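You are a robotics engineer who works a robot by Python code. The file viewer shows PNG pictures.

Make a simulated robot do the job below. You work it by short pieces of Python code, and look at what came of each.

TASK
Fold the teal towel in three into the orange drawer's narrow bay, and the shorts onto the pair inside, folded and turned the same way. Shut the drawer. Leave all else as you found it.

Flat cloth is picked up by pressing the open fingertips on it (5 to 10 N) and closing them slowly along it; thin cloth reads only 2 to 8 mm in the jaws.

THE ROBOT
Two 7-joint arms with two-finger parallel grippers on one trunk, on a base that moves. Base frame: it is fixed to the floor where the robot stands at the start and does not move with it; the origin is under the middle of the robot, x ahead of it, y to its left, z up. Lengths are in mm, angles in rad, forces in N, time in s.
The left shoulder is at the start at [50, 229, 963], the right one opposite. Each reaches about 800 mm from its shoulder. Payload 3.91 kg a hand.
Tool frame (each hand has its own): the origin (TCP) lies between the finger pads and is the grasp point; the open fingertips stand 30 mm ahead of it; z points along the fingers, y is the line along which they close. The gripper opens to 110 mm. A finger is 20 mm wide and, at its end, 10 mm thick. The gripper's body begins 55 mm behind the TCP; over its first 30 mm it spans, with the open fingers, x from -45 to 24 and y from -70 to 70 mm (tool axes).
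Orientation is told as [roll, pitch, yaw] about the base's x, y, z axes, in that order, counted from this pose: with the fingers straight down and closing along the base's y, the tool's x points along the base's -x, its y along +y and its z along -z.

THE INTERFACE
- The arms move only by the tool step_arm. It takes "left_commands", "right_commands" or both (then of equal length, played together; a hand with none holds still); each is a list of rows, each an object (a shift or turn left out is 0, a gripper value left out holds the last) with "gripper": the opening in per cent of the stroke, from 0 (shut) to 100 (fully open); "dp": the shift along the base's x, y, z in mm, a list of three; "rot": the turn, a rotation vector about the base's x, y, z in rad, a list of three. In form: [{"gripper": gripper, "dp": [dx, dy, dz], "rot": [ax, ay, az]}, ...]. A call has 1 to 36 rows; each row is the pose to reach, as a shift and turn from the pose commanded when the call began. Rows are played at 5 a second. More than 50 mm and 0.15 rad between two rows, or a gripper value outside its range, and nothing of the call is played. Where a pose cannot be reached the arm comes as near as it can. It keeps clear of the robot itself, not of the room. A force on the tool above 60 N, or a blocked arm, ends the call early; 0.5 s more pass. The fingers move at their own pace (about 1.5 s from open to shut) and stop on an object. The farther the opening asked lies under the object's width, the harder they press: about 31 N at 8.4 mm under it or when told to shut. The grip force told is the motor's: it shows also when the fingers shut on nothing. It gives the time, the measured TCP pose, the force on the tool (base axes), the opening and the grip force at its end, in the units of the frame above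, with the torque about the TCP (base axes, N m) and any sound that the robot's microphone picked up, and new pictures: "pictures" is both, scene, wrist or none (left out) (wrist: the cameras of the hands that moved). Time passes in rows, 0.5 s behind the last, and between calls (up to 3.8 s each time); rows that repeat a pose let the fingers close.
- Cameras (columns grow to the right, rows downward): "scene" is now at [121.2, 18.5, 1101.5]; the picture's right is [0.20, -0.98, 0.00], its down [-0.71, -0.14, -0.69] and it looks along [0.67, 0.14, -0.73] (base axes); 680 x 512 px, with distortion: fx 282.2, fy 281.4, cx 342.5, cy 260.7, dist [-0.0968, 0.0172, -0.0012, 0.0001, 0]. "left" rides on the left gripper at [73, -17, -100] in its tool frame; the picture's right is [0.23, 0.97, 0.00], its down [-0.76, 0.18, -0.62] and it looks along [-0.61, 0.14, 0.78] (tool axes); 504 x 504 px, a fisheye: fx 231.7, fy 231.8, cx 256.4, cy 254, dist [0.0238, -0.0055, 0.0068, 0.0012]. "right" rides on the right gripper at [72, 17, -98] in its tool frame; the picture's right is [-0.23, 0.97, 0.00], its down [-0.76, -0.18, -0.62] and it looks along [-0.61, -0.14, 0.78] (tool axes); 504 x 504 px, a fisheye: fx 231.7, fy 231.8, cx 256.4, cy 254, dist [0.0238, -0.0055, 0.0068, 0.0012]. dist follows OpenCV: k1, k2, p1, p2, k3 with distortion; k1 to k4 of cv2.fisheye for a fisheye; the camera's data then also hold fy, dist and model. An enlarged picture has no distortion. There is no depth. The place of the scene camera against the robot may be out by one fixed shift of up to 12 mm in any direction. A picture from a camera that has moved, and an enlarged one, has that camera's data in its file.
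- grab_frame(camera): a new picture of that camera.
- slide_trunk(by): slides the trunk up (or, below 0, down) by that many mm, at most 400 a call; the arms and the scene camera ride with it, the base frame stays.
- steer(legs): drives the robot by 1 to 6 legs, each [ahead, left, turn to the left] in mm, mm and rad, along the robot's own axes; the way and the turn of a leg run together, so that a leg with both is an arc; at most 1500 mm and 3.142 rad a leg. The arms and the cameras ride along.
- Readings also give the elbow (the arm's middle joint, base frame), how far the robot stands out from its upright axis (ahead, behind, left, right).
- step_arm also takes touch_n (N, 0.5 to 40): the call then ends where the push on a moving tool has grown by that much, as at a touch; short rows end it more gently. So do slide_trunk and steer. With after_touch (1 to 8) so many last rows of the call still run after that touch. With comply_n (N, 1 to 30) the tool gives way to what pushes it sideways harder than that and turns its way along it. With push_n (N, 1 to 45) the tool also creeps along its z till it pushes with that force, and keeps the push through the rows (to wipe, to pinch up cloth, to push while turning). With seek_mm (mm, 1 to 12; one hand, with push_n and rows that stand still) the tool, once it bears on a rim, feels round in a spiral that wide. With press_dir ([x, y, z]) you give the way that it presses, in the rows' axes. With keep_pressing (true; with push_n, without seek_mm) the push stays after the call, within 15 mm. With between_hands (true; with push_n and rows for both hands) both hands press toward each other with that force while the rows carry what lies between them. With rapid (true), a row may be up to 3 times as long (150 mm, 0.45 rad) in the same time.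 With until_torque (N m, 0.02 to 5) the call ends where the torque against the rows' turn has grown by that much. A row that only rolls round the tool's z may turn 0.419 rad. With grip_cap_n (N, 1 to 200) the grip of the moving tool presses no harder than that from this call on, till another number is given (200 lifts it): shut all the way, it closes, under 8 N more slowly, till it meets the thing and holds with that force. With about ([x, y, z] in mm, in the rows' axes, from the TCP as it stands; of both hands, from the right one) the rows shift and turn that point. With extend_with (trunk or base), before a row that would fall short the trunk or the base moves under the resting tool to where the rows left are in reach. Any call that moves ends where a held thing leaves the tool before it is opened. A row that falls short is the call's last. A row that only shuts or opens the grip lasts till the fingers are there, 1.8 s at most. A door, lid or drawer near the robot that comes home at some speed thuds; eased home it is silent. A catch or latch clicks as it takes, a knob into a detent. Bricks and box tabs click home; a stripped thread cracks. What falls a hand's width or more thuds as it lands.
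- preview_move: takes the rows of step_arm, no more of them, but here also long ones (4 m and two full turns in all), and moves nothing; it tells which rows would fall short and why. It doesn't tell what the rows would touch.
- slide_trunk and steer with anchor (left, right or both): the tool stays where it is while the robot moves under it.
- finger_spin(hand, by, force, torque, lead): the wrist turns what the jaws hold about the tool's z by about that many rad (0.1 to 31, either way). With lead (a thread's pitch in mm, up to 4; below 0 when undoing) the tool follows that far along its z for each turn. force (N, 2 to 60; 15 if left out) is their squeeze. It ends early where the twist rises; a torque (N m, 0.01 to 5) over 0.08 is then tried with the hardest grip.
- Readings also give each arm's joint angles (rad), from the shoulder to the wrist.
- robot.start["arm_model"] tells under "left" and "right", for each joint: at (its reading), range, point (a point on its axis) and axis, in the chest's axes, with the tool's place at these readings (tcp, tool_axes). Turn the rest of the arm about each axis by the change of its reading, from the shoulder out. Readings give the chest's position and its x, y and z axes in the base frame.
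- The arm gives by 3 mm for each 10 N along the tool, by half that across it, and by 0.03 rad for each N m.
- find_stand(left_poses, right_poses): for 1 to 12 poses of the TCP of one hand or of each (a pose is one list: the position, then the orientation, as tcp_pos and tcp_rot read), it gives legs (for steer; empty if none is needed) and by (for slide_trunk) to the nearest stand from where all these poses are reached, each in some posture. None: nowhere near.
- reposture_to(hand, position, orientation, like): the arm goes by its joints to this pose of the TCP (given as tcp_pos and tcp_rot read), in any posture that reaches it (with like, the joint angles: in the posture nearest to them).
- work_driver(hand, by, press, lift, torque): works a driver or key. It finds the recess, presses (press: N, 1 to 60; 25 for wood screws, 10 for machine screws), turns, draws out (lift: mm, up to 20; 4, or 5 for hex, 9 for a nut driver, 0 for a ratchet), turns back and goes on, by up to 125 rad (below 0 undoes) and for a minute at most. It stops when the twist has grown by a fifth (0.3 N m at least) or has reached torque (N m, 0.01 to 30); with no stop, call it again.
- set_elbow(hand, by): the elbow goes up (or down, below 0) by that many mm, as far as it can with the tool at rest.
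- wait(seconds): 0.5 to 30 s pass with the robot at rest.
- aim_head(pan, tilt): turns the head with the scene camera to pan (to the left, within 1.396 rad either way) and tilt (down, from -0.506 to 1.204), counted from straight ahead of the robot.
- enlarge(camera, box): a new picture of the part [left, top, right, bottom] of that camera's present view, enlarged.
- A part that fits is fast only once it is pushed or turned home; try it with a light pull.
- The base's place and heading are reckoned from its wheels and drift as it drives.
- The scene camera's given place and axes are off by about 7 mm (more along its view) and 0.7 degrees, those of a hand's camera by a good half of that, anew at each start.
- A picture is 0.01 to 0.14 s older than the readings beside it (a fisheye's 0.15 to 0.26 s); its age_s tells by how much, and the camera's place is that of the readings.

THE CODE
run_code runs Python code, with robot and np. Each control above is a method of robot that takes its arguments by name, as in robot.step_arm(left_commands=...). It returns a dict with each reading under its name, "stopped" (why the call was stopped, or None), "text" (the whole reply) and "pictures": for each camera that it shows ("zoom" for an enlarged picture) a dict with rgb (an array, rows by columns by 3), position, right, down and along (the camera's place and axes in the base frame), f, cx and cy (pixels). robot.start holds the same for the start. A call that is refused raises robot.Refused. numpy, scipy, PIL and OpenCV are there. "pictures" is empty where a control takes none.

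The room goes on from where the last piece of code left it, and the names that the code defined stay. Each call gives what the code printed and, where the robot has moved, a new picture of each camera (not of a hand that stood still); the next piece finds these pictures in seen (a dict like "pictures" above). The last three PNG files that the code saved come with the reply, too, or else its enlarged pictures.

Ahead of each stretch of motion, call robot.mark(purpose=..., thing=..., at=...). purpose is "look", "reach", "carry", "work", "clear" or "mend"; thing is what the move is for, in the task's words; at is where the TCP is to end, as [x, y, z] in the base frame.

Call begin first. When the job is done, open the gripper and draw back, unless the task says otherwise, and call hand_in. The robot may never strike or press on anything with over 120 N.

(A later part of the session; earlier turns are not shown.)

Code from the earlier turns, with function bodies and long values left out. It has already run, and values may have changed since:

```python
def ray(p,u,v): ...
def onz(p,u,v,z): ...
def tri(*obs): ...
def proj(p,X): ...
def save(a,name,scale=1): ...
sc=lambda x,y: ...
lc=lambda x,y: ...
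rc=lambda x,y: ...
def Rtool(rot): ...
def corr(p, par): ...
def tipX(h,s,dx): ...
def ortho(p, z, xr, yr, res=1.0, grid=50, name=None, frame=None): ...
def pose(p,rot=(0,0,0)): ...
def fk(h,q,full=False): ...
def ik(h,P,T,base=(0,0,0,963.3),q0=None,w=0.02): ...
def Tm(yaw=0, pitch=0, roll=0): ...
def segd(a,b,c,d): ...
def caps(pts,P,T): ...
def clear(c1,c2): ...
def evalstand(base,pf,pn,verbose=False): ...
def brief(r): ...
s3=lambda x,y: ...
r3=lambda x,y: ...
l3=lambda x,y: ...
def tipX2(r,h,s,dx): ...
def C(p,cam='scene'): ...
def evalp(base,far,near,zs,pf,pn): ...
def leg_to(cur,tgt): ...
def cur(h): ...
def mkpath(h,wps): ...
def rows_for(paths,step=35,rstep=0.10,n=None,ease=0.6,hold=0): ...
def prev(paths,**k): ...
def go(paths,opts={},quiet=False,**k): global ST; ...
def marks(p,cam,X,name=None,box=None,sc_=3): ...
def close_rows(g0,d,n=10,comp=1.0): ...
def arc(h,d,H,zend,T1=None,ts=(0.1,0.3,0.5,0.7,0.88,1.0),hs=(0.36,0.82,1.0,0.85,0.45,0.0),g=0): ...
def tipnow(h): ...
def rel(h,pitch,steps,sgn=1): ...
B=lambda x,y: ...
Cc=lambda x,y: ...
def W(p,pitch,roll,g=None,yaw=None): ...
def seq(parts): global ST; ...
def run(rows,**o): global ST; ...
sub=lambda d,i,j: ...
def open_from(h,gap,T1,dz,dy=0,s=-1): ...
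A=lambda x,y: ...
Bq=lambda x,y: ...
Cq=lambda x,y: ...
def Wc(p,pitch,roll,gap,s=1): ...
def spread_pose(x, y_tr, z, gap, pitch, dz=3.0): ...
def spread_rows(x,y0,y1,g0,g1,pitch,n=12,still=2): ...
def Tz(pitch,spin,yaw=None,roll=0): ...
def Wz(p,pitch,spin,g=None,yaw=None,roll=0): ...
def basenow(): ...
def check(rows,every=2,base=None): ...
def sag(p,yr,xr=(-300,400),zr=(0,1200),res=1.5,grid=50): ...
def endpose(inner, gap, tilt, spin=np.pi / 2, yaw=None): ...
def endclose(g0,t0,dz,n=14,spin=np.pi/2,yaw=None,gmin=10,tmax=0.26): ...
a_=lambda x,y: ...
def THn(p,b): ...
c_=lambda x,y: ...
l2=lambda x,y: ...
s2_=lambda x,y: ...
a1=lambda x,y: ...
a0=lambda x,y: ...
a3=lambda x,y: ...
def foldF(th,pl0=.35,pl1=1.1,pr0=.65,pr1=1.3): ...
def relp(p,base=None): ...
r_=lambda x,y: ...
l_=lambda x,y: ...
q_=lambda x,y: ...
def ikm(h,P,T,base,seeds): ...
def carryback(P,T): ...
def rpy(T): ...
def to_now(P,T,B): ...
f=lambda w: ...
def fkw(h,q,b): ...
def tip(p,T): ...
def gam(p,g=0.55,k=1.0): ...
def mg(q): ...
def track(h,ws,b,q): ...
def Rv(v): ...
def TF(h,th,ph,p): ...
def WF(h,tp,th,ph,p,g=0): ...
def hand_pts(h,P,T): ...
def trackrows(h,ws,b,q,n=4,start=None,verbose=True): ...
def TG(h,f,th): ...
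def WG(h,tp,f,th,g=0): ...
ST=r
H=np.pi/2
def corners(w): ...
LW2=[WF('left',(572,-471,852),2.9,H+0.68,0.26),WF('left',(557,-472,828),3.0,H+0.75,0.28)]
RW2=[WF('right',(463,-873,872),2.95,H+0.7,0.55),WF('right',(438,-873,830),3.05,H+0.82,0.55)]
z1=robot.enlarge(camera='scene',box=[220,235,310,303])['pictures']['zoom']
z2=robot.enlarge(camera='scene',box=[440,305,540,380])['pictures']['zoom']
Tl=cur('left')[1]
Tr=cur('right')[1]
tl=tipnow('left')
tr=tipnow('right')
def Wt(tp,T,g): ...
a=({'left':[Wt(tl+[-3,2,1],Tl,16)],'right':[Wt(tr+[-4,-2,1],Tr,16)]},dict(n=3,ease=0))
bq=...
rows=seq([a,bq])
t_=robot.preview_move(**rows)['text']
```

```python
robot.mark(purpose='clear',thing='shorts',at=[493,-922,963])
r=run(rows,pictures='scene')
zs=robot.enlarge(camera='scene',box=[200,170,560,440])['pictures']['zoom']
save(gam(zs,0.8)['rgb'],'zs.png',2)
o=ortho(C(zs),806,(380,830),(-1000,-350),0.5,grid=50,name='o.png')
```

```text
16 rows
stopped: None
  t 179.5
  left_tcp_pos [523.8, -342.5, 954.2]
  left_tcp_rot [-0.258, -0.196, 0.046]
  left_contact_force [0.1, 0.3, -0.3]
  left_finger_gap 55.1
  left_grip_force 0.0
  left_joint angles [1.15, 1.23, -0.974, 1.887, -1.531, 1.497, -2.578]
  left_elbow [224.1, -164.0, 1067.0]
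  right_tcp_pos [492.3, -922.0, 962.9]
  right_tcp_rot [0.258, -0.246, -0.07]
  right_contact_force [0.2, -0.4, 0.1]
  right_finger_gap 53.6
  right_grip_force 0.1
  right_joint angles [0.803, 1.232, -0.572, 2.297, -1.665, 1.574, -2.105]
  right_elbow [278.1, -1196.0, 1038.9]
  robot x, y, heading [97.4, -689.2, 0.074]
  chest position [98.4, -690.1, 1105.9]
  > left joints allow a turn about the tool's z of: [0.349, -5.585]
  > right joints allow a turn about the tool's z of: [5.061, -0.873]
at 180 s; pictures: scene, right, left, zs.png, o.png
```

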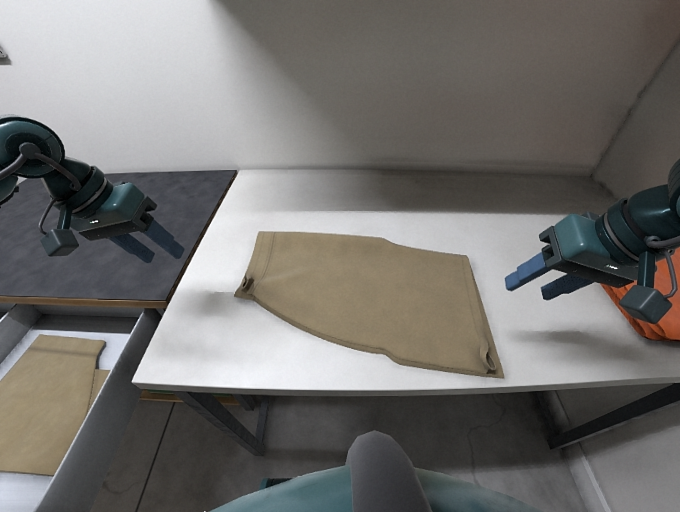

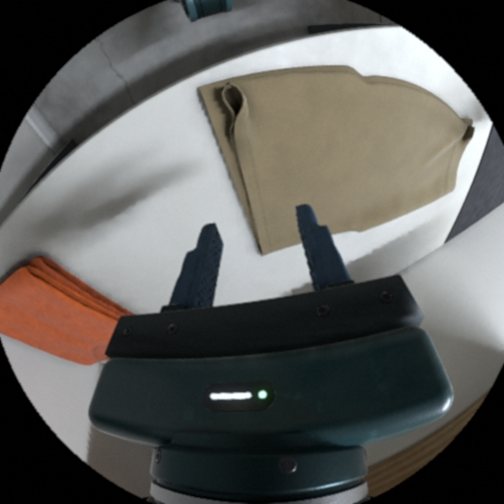

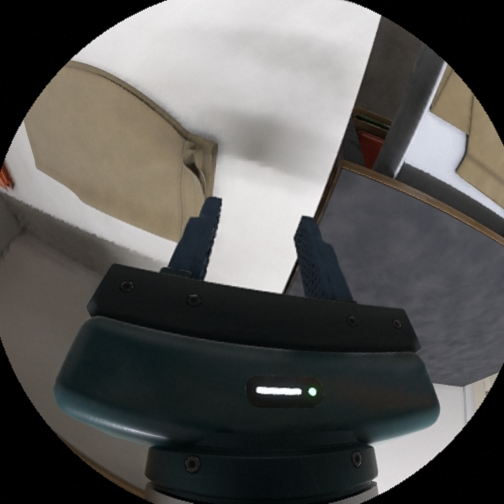

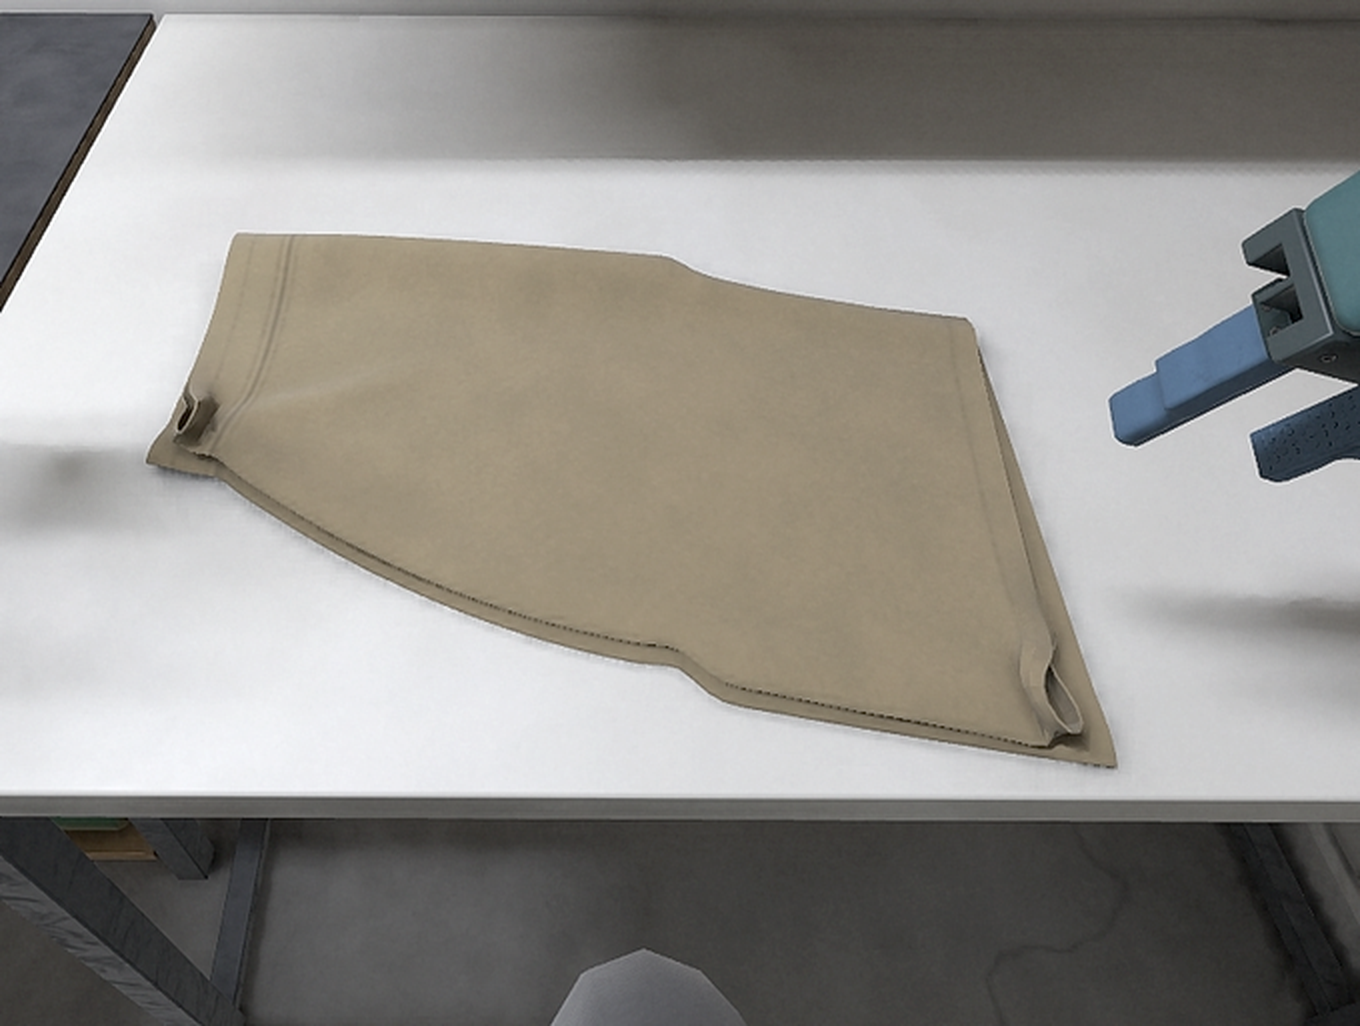

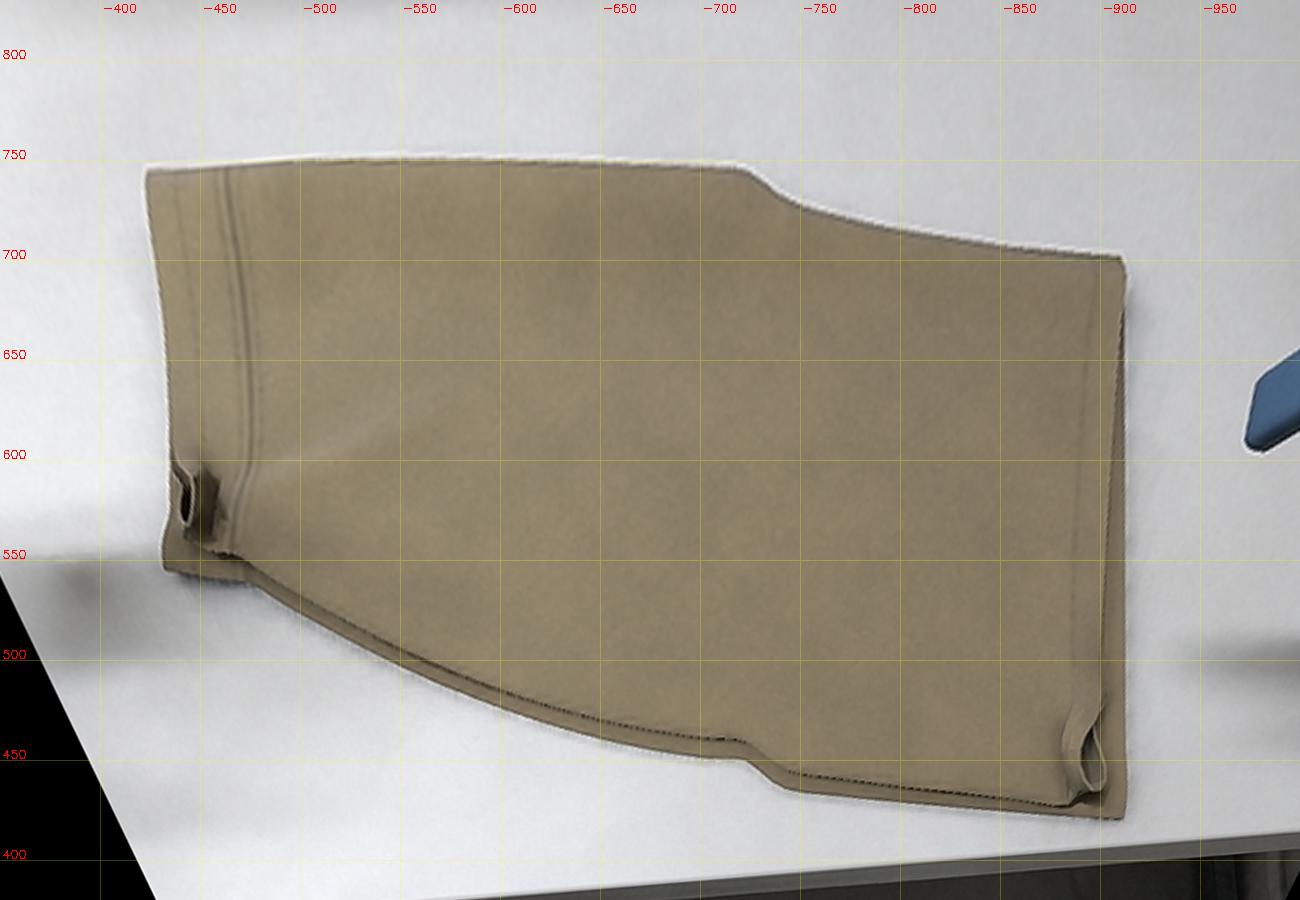

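```python
z1=robot.enlarge(camera='right',box=[190,65,280,155])['pictures']['zoom']
z2=robot.enlarge(camera='left',box=[150,115,240,205])['pictures']['zoom']
z3=robot.enlarge(camera='scene',box=[225,255,290,305])['pictures']['zoom']
z4=robot.enlarge(camera='scene',box=[455,333,520,383])['pictures']['zoom']
save(gam(z1,0.8)['rgb'],'z1.png',1.5); save(gam(z2,0.8)['rgb'],'z2.png',1.5); save(np.vstack([gam(z3,0.8)['rgb'],gam(z4,0.8)['rgb']]),'z3.png',1)
```

```text
at 180 s; pictures: z1.png, z2.png, z3.png
```

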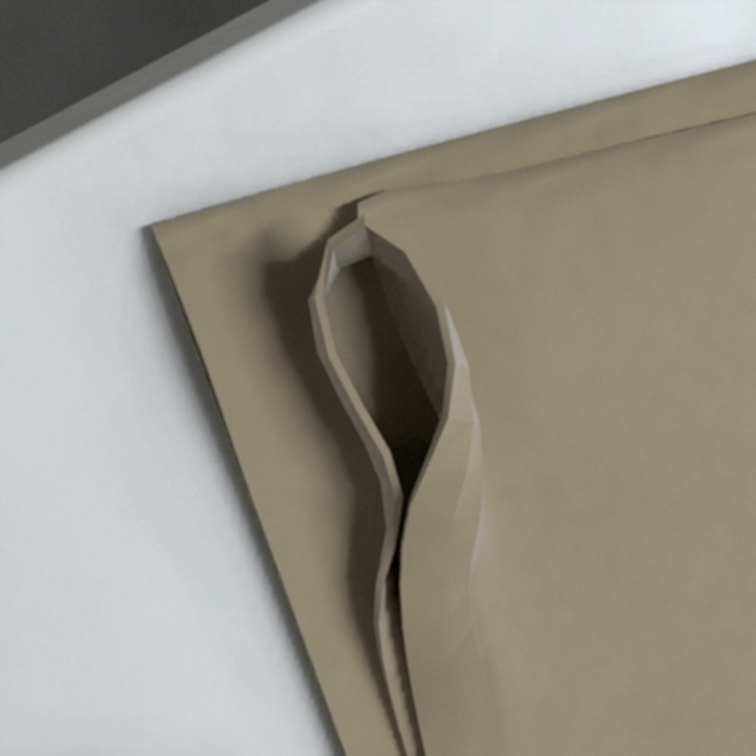

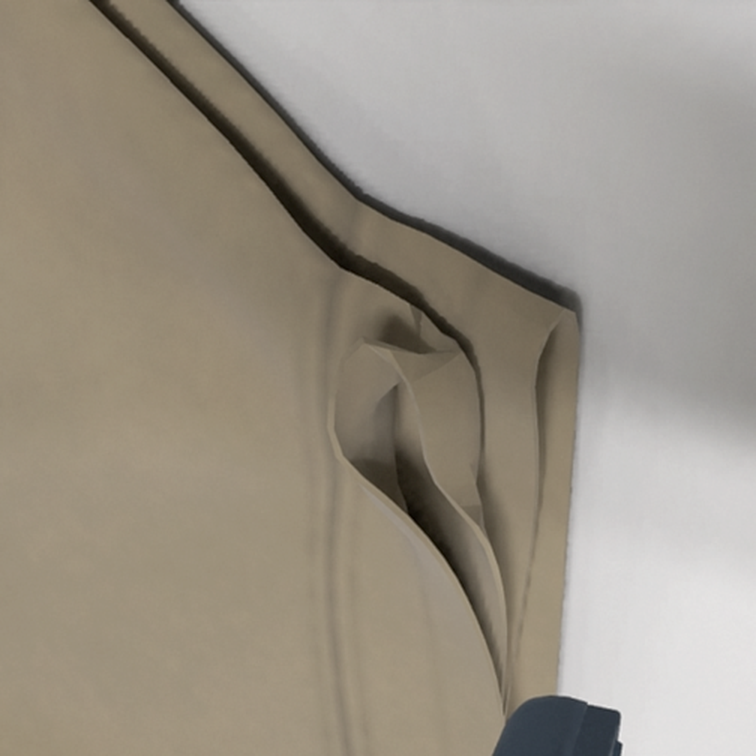

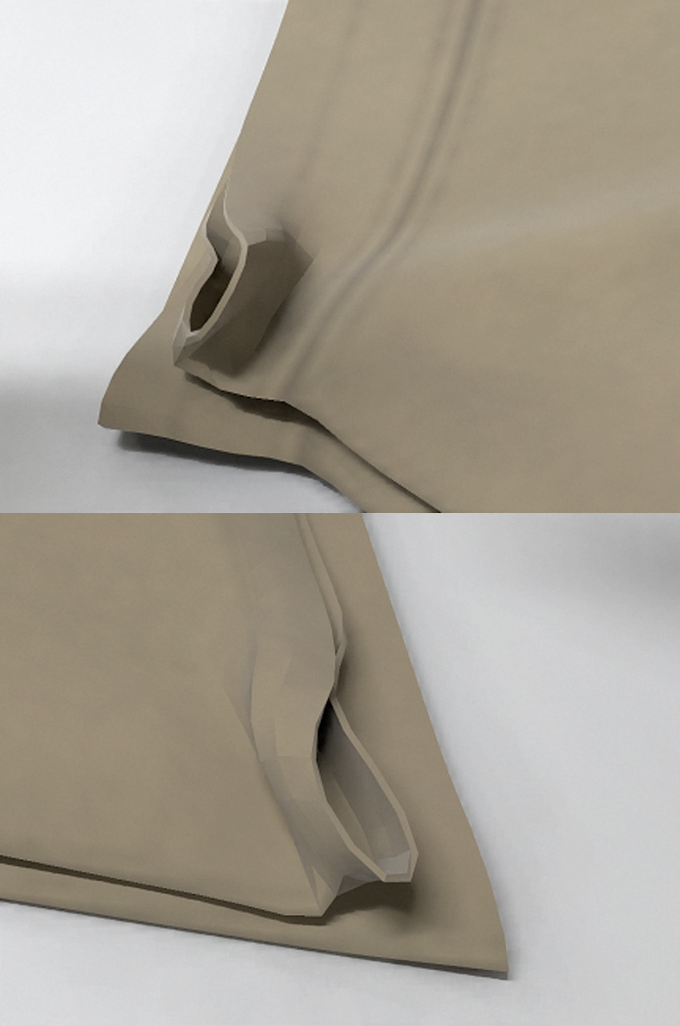

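```python
o=ortho(gam(C(z1,'right'),0.8),806,(400,520),(-940,-820),0.2,grid=10,name='or.png')
o=ortho(gam(C(z2,'left'),0.8),808,(520,640),(-520,-400),0.2,grid=10,name='ol.png')
print(tri((C(z2,'left'),365/1.5,343/1.5),(C(z3),178,355)), tri((C(z2,'left'),335/1.5,455/1.5),(C(z3),245,243)))
print(tri((C(z1,'right'),447/1.5,415/1.5),(C(z4),315,760-513)),tri((C(z1,'right'),312/1.5,298/1.5),(C(z4),416,852-513)))
```

```text
(array([ 544.9, -456.3,  834.1]), [3.0, 3.0]) (array([ 566.6, -461.8,  837.3]), [0.5, 0.5])
(array([ 451.6, -882.5,  820.8]), [3.9, 3.9]) (array([ 435.5, -896.6,  817.3]), [1.1, 1.1])
at 180 s; pictures: or.png, ol.png
```

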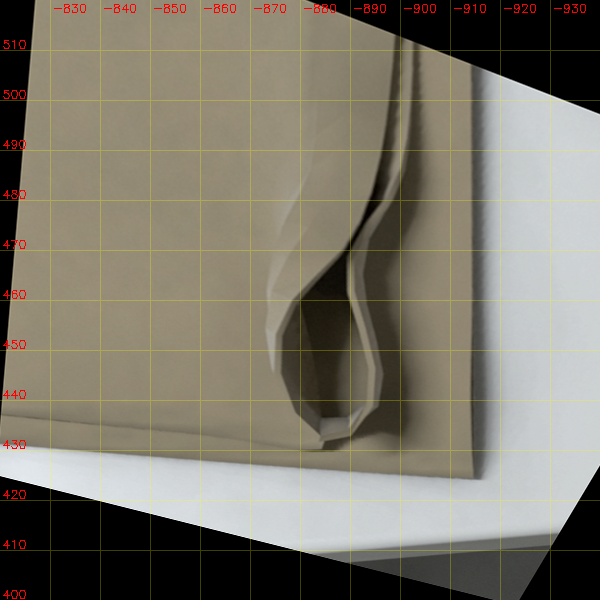

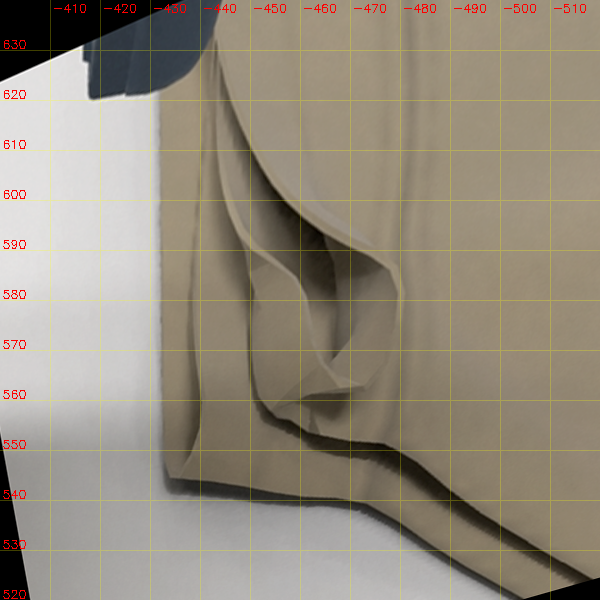

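```python
g14=14/1.1
La=[Wz((556,-450,885),0.13,0,g14,yaw=0,roll=-0.08),Wz((565,-484,845),0.1,0,g14,yaw=0,roll=0.03),Wz((566,-486,816),0.1,0,g14,yaw=0,roll=0.03)]
Ra=[Wz((465,-875,885),0.15,0,g14,yaw=0,roll=0.08),Wz((448,-854,845),0.1,0,g14,yaw=0,roll=-0.03),Wz((446,-853,814),0.1,0,g14,yaw=0,roll=-0.03)]
rows=rows_for({'left':La,'right':Ra},n=12)
t_=robot.preview_move(**rows)['text']; print(t_); check(rows,4)
if 'every row' in t_:
    robot.mark(purpose='mend',thing='shorts',at=[float(v) for v in Ra[-1][0]])
    r=run(rows,pictures='both'); print(tipnow('left'),tipnow('right'))
    z3=robot.enlarge(camera='scene',box=[225,255,290,305])['pictures']['zoom']
    z4=robot.enlarge(camera='scene',box=[440,333,505,383])['pictures']['zoom']
    save(np.vstack([gam(z3,0.8)['rgb'],gam(z4,0.8)['rgb']]),'z3.png',1)
```

```text
every row is in reach
0  l [ 526. -352.  953.] e=0.0 el=[ 233. -167. 1065.] r [ 490. -919.  961.] e=0.0 el=[  283. -1194.  1037.] clear 338
4  l [ 544. -418.  932.] e=0.0 el=[ 295. -200. 1048.] r [ 471. -892.  934.] e=0.0 el=[  315. -1171.  1013.] clear 338
8  l [ 561. -483.  882.] e=0.0 el=[ 353. -255. 1028.] r [ 446. -854.  882.] e=0.0 el=[  351. -1127.   975.] clear 284
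11  l [ 563. -487.  846.] e=0.0 el=[ 353. -261. 1014.] r [ 443. -852.  844.] e=0.0 el=[  341. -1127.   962.] clear 274
12 rows
stopped: None
  t 182.4
  left_tcp_pos [562.6, -487.7, 845.1]
  left_tcp_rot [0.031, -0.094, 0.002]
  left_contact_force [-0.2, 0.7, 0.0]
  left_finger_gap 13.8
  left_grip_force 0.1
  left_joint angles [1.185, 0.681, -1.29, 1.756, -1.953, 1.623, -2.196]
  left_elbow [355.2, -260.9, 1015.0]
  right_tcp_pos [443.3, -852.3, 843.6]
  right_tcp_rot [-0.031, -0.094, 0.002]
  right_contact_force [0.2, -0.1, 0.2]
  right_finger_gap 14.3
  right_grip_force 0.1
  right_joint angles [0.956, 0.913, -1.192, 2.327, -2.021, 1.737, -1.77]
  right_elbow [353.0, -1136.1, 993.9]
  robot x, y, heading [97.4, -689.2, 0.074]
  chest position [98.4, -690.1, 1105.4]
  > left joints allow a turn about the tool's z of: [0.873, -5.411]
  > right joints allow a turn about the tool's z of: [4.887, -1.222]
[ 565.413 -486.765  815.247] [ 446.116 -853.224  813.747]
at 182 s; pictures: scene, right, left, z3.png
```

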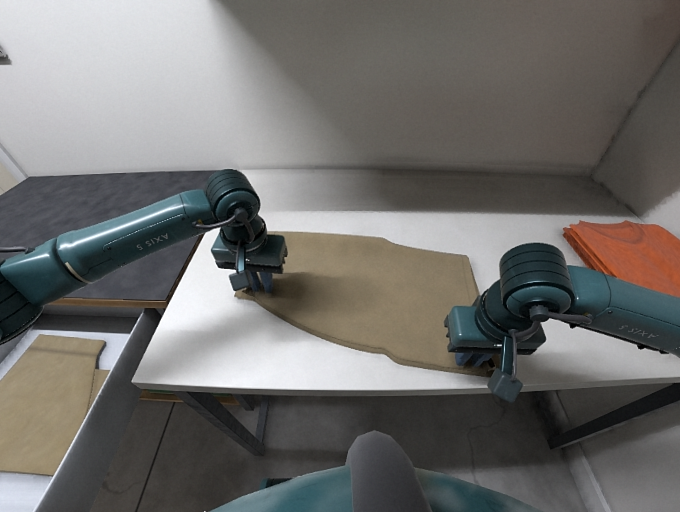

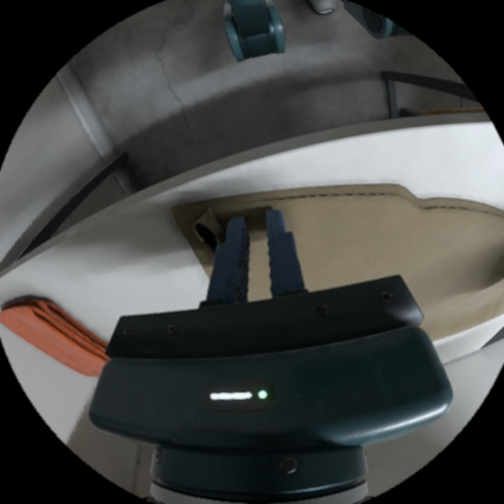

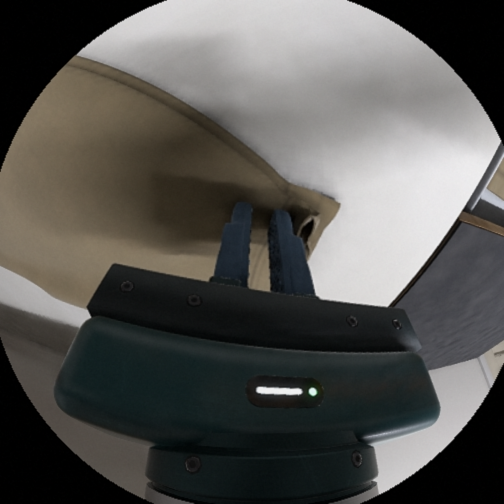

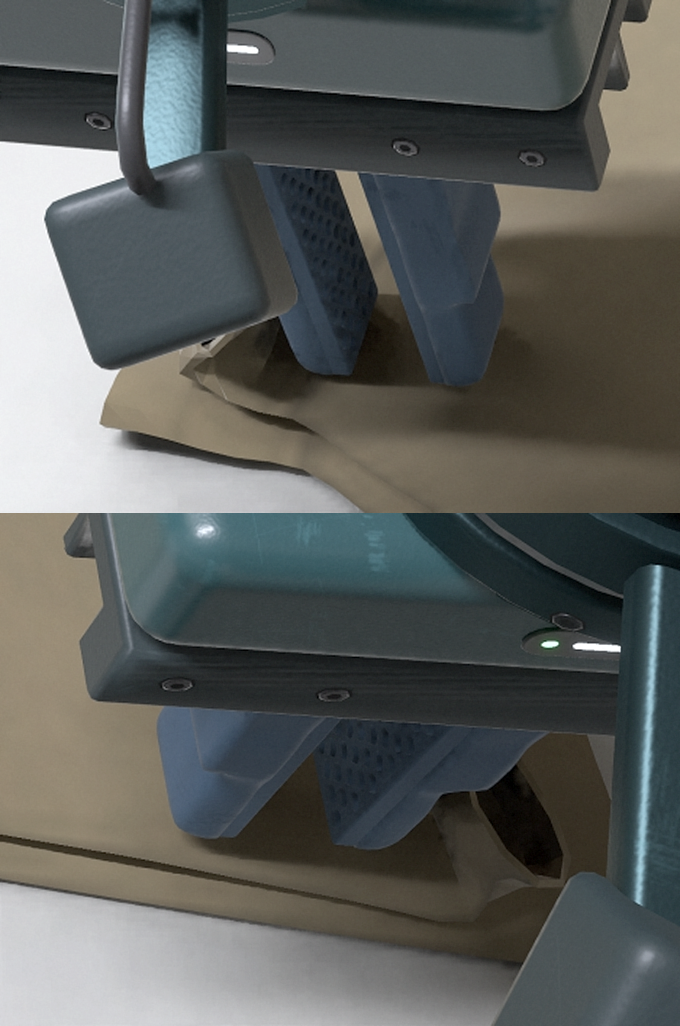

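```python
hold=[{'dp':[0,0,0]} for _ in range(4)]
r=run({'left_commands':hold,'right_commands':hold},push_n=4,press_dir=[0,0,-1]); print(tipnow('left'),tipnow('right'))
def open_rows(g0,g1,sgn,n=8):
    out=[]
    for i in range(1,n+1):
        g=g0+(g1-g0)*i/n
        out.append({'gripper':round(g/1.1,1),'dp':[0,float(sgn*(g-g0)/2),0]})
    return out
r=run({'left_commands':open_rows(14,60,+1),'right_commands':open_rows(14,58,-1)},push_n=4,press_dir=[0,0,-1],pictures='wrist'); print(tipnow('left'),tipnow('right'))
zr=robot.enlarge(camera='right',box=[150,160,330,340])['pictures']['zoom']
zl=robot.enlarge(camera='left',box=[180,150,360,330])['pictures']['zoom']
save(gam(zr,0.6)['rgb'],'zr.png',1.5); save(gam(zl,0.7)['rgb'],'zl.png',1.5)
```

```text
4 rows
stopped: None
  t 183.5
  left_tcp_pos [562.7, -486.9, 839.7]
  left_tcp_rot [0.031, -0.096, 0.002]
  left_contact_force [-0.3, 0.9, 2.7]
  left_finger_gap 13.8
  left_grip_force 0.1
  left_joint angles [1.176, 0.681, -1.295, 1.751, -1.963, 1.613, -2.199]
  left_elbow [354.0, -261.1, 1013.1]
  right_tcp_pos [442.9, -852.4, 838.9]
  right_tcp_rot [-0.03, -0.094, 0.0]
  right_contact_force [0.4, 0.1, 0.5]
  right_finger_gap 14.3
  right_grip_force 0.1
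  right_joint angles [0.948, 0.913, -1.201, 2.321, -2.037, 1.726, -1.772]
  right_elbow [352.0, -1136.1, 991.9]
  robot x, y, heading [97.4, -689.2, 0.074]
  chest position [98.2, -690.2, 1105.5]
  > left_mean force: [-0.15, 0.64, 0.82]
  > right_mean force: [0.42, 0.0, 0.29]
  > left joints allow a turn about the tool's z of: [0.873, -5.411]
  > right joints allow a turn about the tool's z of: [4.887, -1.222]
[ 565.572 -485.964  809.852] [ 445.715 -853.3    809.046]
8 rows
stopped: None
  t 185.5
  left_tcp_pos [562.6, -466.0, 839.4]
  left_tcp_rot [0.033, -0.101, -0.004]
  left_contact_force [-0.1, -2.0, 3.7]
  left_finger_gap 59.3
  left_grip_force 0.0
  left_joint angles [1.173, 0.735, -1.29, 1.761, -1.957, 1.593, -2.244]
  left_elbow [343.1, -248.0, 1015.9]
  right_tcp_pos [442.5, -875.4, 838.6]
  right_tcp_rot [-0.028, -0.096, 0.002]
  right_contact_force [0.3, 0.0, 0.4]
  right_finger_gap 57.7
  right_grip_force 0.0
  right_joint angles [0.932, 1.005, -1.183, 2.34, -2.023, 1.681, -1.829]
  right_elbow [333.0, -1155.0, 1003.1]
  robot x, y, heading [97.4, -689.2, 0.074]
  chest position [98.1, -690.4, 1105.4]
  > left joints allow a turn about the tool's z of: [0.698, -5.411]
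  > right joints allow a turn about the tool's z of: [5.061, -1.222]
[ 565.627 -465.022  809.569] [ 445.376 -876.234  808.75 ]
at 186 s; pictures: scene, right, left, zr.png, zl.png
```

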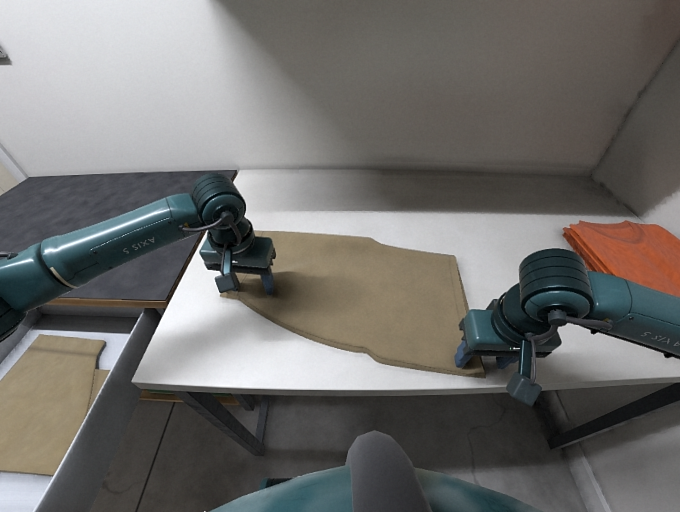

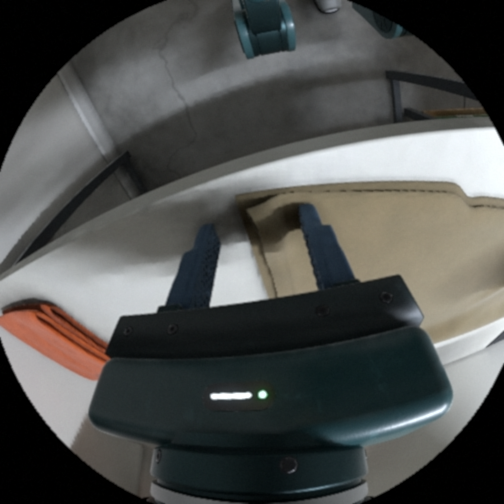

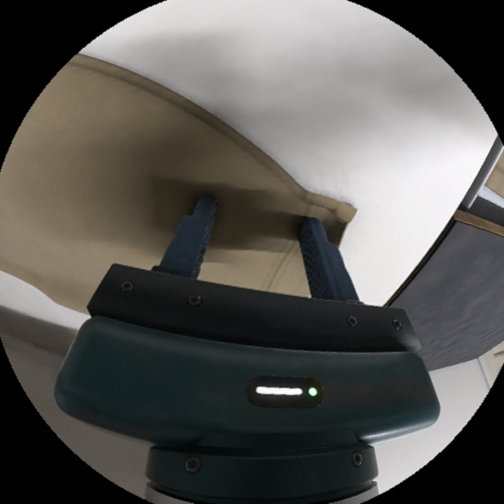

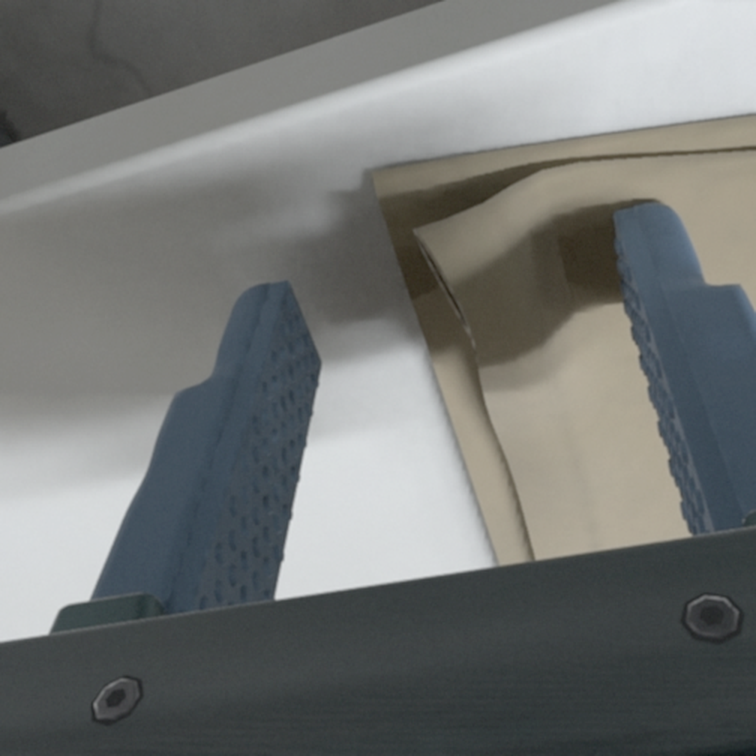

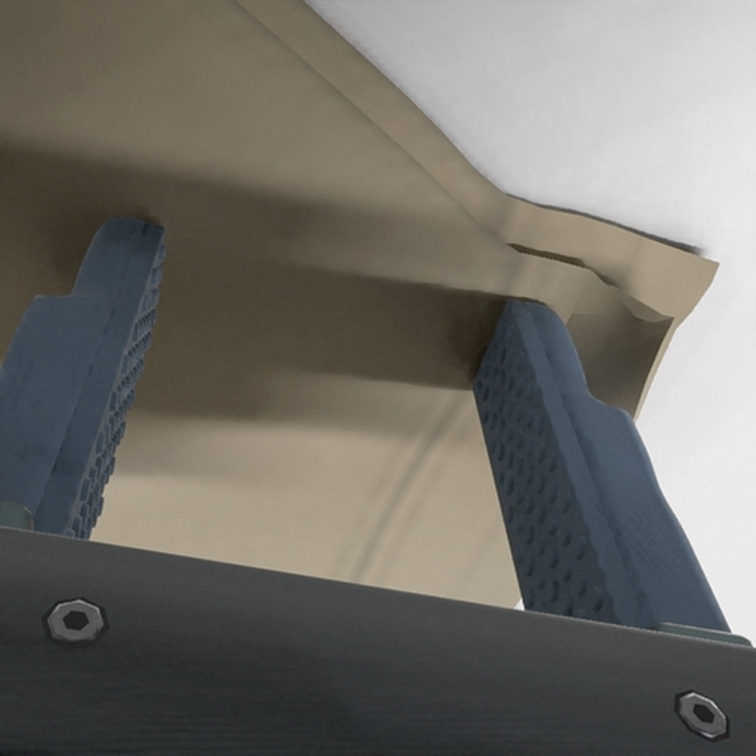

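```python
Tl=cur('left')[1];Tr=cur('right')[1]; tl=tipnow('left');tr=tipnow('right'); gl=54;gr=52.5
L=[(0,0,2.5),(0,0,3),(0,10,3),(0,21,3),(0,32,3),(0,43,4),(0,52,12)]
Rr=[(0,0,-2),(0,0,-2.5)]+[(0,0,-2.5)]*4+[(0,0,3)]
rows={'left_commands':[{'dp':list(map(float,d))} for d in L],'right_commands':[{'dp':list(map(float,d))} for d in Rr]}
ext_l=[(-3,62,35),(-8,72,62),(-16,82,88),(-26,92,108),(-36,100,120),(-42,104,125)]
ext_r=[(2,2,25),(8,8,52),(18,20,78),(32,38,98),(46,56,110),(54,66,115)]
rows['left_commands']+=[{'dp':list(map(float,d))} for d in ext_l]
rows['right_commands']+=[{'dp':list(map(float,d))} for d in ext_r]
t_=robot.preview_move(**rows)['text']; print(t_)
if 'every row' in t_:
    robot.mark(purpose='mend',thing='shorts',at=[521,-362,964])
    r=run(rows,pictures='both')
    zs=robot.enlarge(camera='scene',box=[190,170,550,440])['pictures']['zoom']
    save(gam(zs,0.8)['rgb'],'zs.png',2)
    o=ortho(C(zs),806,(380,830),(-950,-300),0.5,grid=50,name='o.png')
```

```text
every row is in reach
13 rows
stopped: None
  t 188.6
  left_tcp_pos [520.8, -360.3, 962.5]
  left_tcp_rot [0.035, -0.1, -0.003]
  left_contact_force [0.0, 0.4, -0.5]
  left_finger_gap 60.1
  left_grip_force 0.1
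  left_joint angles [1.337, 1.066, -1.129, 1.915, -1.695, 1.78, -2.419]
  left_elbow [275.2, -184.1, 1075.0]
  right_tcp_pos [497.2, -807.9, 954.5]
  right_tcp_rot [-0.03, -0.094, 0.002]
  right_contact_force [0.2, -0.4, 0.1]
  right_finger_gap 57.7
  right_grip_force 0.0
  right_joint angles [1.459, 0.737, -1.311, 2.108, -1.648, 1.787, -1.728]
  right_elbow [419.8, -1091.0, 1083.3]
  robot x, y, heading [97.4, -689.2, 0.074]
  chest position [98.6, -690.2, 1105.1]
  > left joints allow a turn about the tool's z of: [0.524, -5.411]
  > right joints allow a turn about the tool's z of: [4.712, -1.222]
at 189 s; pictures: scene, right, left, zs.png, o.png
```

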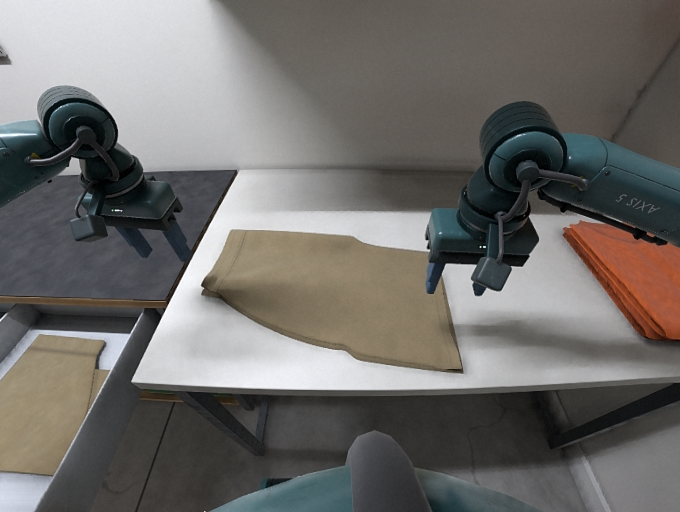

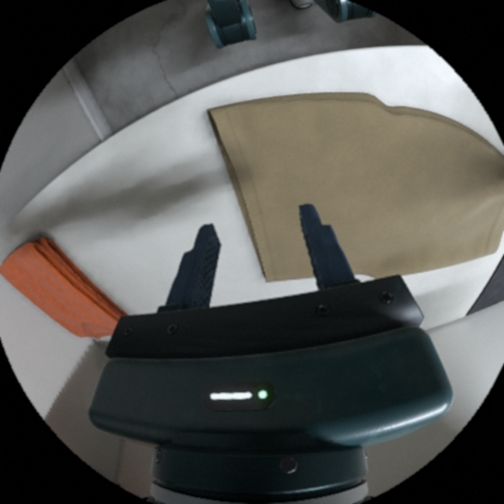

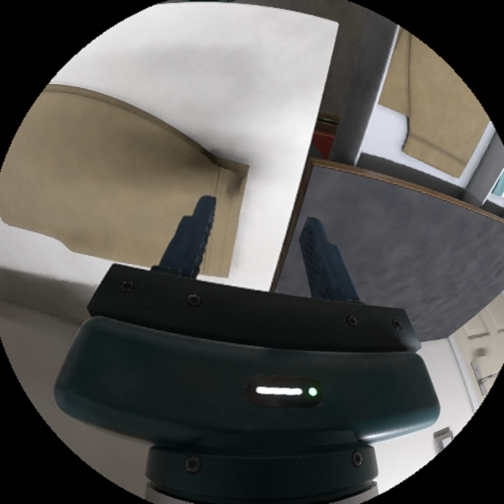

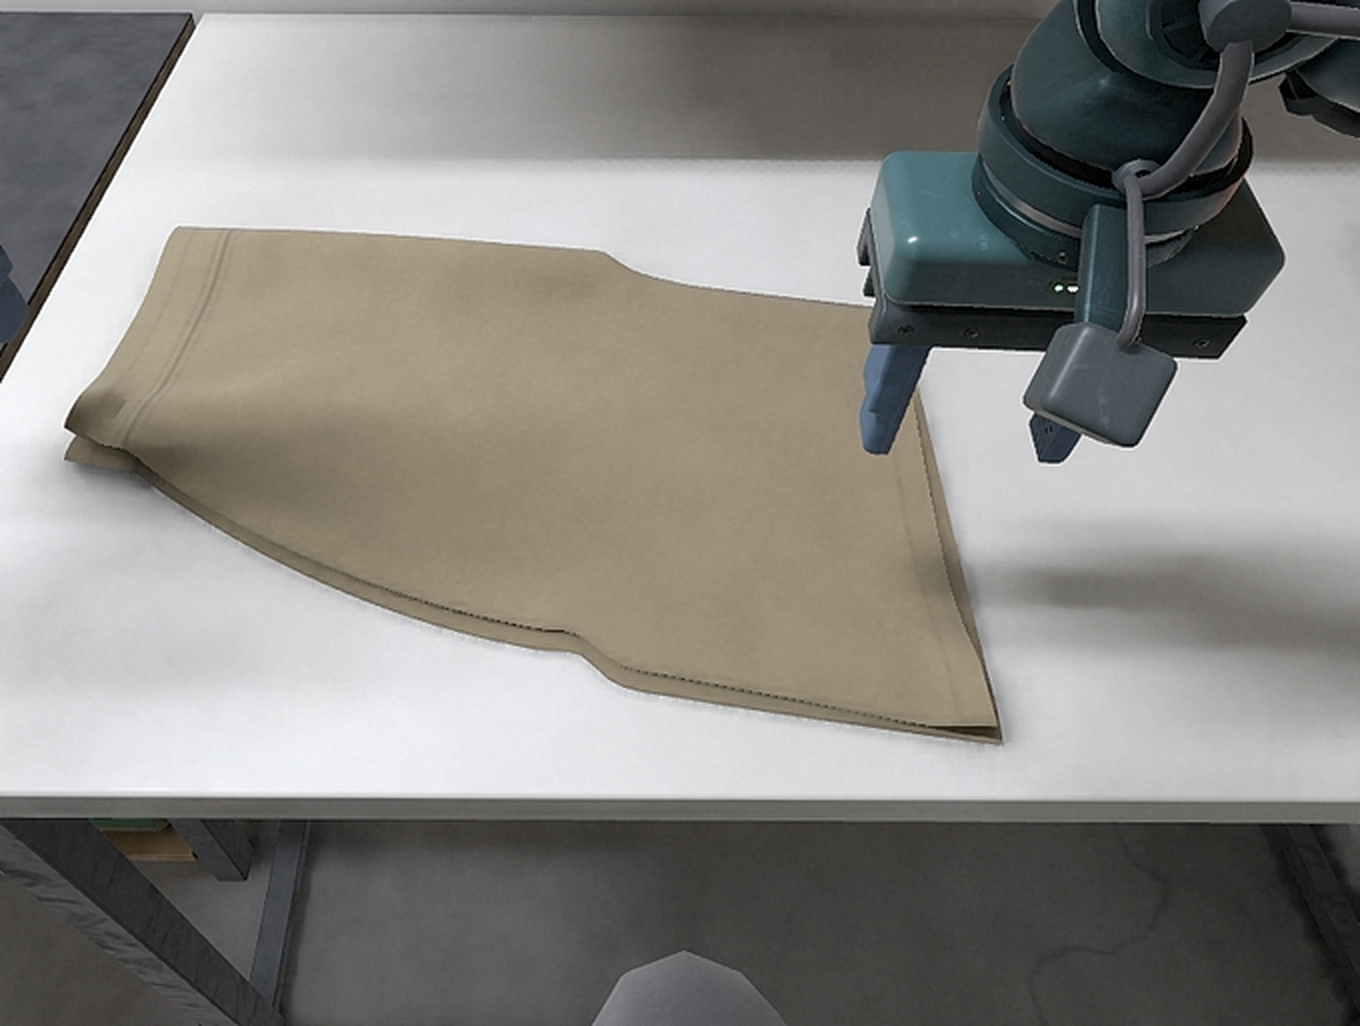

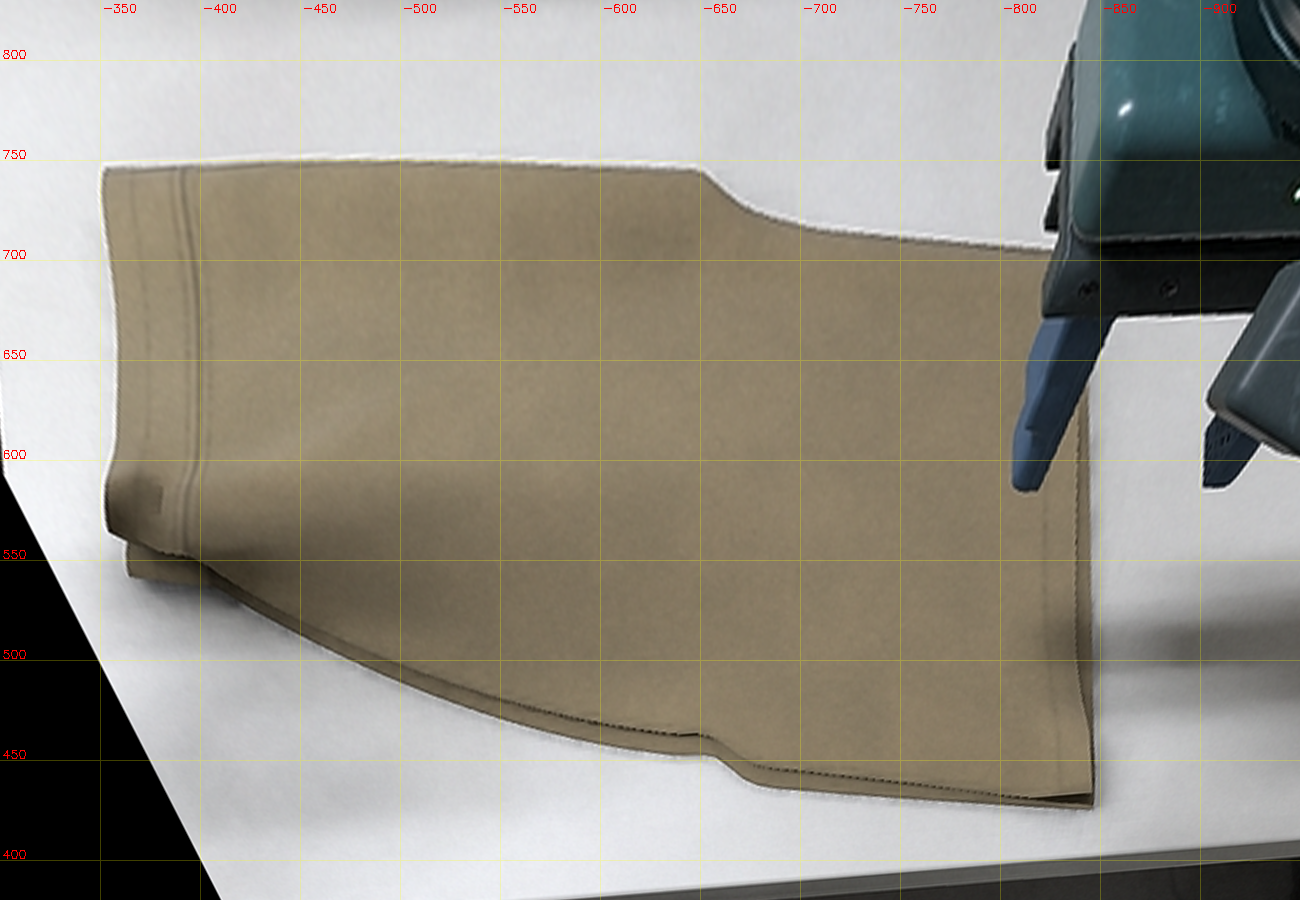

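```python
qr=np.array(ST['right_joint angles']); ql=np.array(ST['left_joint angles'])
def WR(tp,pitch,roll,g=0,spin=-np.pi): return Wz(tp,pitch,spin,g,yaw=0,roll=roll)
path=[WR((634,-385,808),0.3,-0.1),WR((634,-408,810),0.3,-0.1),WR((634,-480,905),0.25,-0.2),WR((634,-640,1045),0.2,0.1),WR((634,-790,945),0.15,0.6),WR((634,-885,835),0.1,0.85)]
for A in [(150,-555,0.3),(180,-560,0.3),(180,-580,0.35),(200,-540,0.2)]:
    bb=(*A,1105); print(A)
    q0=ik('right',path[0][0],path[0][1],bb,np.array([1.5,0.4,-1.5,1.6,-2.0,1.3,1.2]))[0]
    trackrows('right',path,bb,q0,start=path[0][:2])
```

```text
(150, -555, 0.3)
r turn 0.00 err 0.0 marg 0.43 6 [ 1.4   0.04 -1.63  1.32 -2.02  1.57  1.59] el [ 556. -662. 1052.] f [ 0.3  -0.1  -0.95] zmin 869
r turn 0.00 err 0.0 marg 0.43 6 [ 1.41  0.12 -1.63  1.43 -2.02  1.58  1.61] el [ 563. -686. 1053.] f [ 0.3  -0.1  -0.95] zmin 870
r turn 0.11 err 0.0 marg 0.19 6 [ 1.56  0.3  -1.53  1.62 -1.82  1.81  1.56] el [ 575. -738. 1103.] f [ 0.25 -0.19 -0.95] zmin 895
r turn 0.30 err 0.0 marg 0.17 6 [ 1.7   0.93 -1.2   1.96 -1.49  1.83  1.35] el [ 524. -928. 1137.] f [ 0.2   0.1  -0.98] zmin 1005
r turn 0.50 err 0.0 marg 0.34 6 [ 1.41  1.7  -1.36  1.97 -1.1   1.16  0.54] el [  340. -1061.  1112.] f [ 0.15  0.56 -0.82] zmin 972
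r turn 0.25 err 0.0 marg 0.61 4 [ 1.3   1.69 -1.75  1.52 -0.56  1.11 -0.29] el [  340. -1061.  1106.] f [ 0.1   0.75 -0.66] zmin 837
(180, -560, 0.3)
r turn 0.00 err 0.0 marg 0.4 6 [ 1.4   0.03 -1.64  1.4  -2.02  1.61  1.68] el [ 584. -662. 1050.] f [ 0.3  -0.1  -0.95] zmin 869
r turn 0.00 err 0.0 marg 0.39 6 [ 1.4   0.1  -1.64  1.5  -2.02  1.62  1.7 ] el [ 591. -685. 1051.] f [ 0.3  -0.1  -0.95] zmin 870
r turn 0.11 err 0.0 marg 0.16 6 [ 1.55  0.28 -1.52  1.7  -1.81  1.84  1.66] el [ 605. -737. 1101.] f [ 0.25 -0.19 -0.95] zmin 895
r turn 0.30 err 0.0 marg 0.15 6 [ 1.69  0.93 -1.16  2.06 -1.45  1.86  1.45] el [ 554. -933. 1136.] f [ 0.2   0.1  -0.98] zmin 1005
r turn 0.50 err 0.0 marg 0.32 4 [ 1.42  1.78 -1.37  2.09 -1.1   1.13  0.58] el [  345. -1070.  1115.] f [ 0.15  0.56 -0.82] zmin 972
r turn 0.25 err 0.0 marg 0.5 4 [ 1.39  1.78 -1.84  1.65 -0.6   1.08 -0.27] el [  341. -1071.  1108.] f [ 0.1   0.75 -0.66] zmin 837
(180, -580, 0.35)
r turn 0.00 err 0.0 marg 0.4 6 [ 1.4   0.03 -1.63  1.37 -2.01  1.61  1.7 ] el [ 588. -662. 1050.] f [ 0.3  -0.1  -0.95] zmin 869
r turn 0.00 err 0.0 marg 0.39 6 [ 1.4   0.1  -1.63  1.47 -2.01  1.62  1.72] el [ 597. -685. 1051.] f [ 0.3  -0.1  -0.95] zmin 870
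r turn 0.11 err 0.0 marg 0.15 6 [ 1.55  0.28 -1.52  1.68 -1.8   1.85  1.69] el [ 613. -736. 1100.] f [ 0.25 -0.19 -0.95] zmin 895
r turn 0.30 err 0.0 marg 0.14 6 [ 1.69  0.94 -1.15  2.08 -1.45  1.87  1.51] el [ 572. -935. 1136.] f [ 0.2   0.1  -0.98] zmin 1005
r turn 0.50 err 0.0 marg 0.28 4 [ 1.45  1.83 -1.4   2.15 -1.12  1.11  0.63] el [  355. -1085.  1116.] f [ 0.15  0.56 -0.82] zmin 972
r turn 0.25 err 0.0 marg 0.43 4 [ 1.48  1.87 -1.92  1.72 -0.65  1.04 -0.22] el [  341. -1087.  1104.] f [ 0.1   0.75 -0.66] zmin 837
(200, -540, 0.2)
r turn 0.00 err 0.0 marg 0.36 2 [ 1.39 -0.04 -1.65  1.44 -2.02  1.61  1.69] el [ 586. -662. 1049.] f [ 0.3  -0.1  -0.95] zmin 869
r turn 0.00 err 0.0 marg 0.38 2 [ 1.4   0.04 -1.65  1.54 -2.02  1.62  1.71] el [ 592. -685. 1050.] f [ 0.3  -0.1  -0.95] zmin 870
r turn 0.11 err 0.0 marg 0.16 6 [ 1.55  0.21 -1.53  1.73 -1.81  1.84  1.66] el [ 605. -737. 1101.] f [ 0.25 -0.19 -0.95] zmin 895
r turn 0.30 err 0.0 marg 0.15 6 [ 1.67  0.87 -1.14  2.07 -1.45  1.85  1.43] el [ 548. -932. 1135.] f [ 0.2   0.1  -0.98] zmin 1005
r turn 0.50 err 0.0 marg 0.32 6 [ 1.34  1.69 -1.29  2.07 -1.09  1.15  0.54] el [  340. -1062.  1115.] f [ 0.15  0.56 -0.82] zmin 972
r turn 0.25 err 0.0 marg 0.52 4 [ 1.21  1.69 -1.66  1.61 -0.59  1.1  -0.29] el [  341. -1062.  1109.] f [ 0.1   0.75 -0.66] zmin 837
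at 189 s; pictures: none, as the robot has not moved
```

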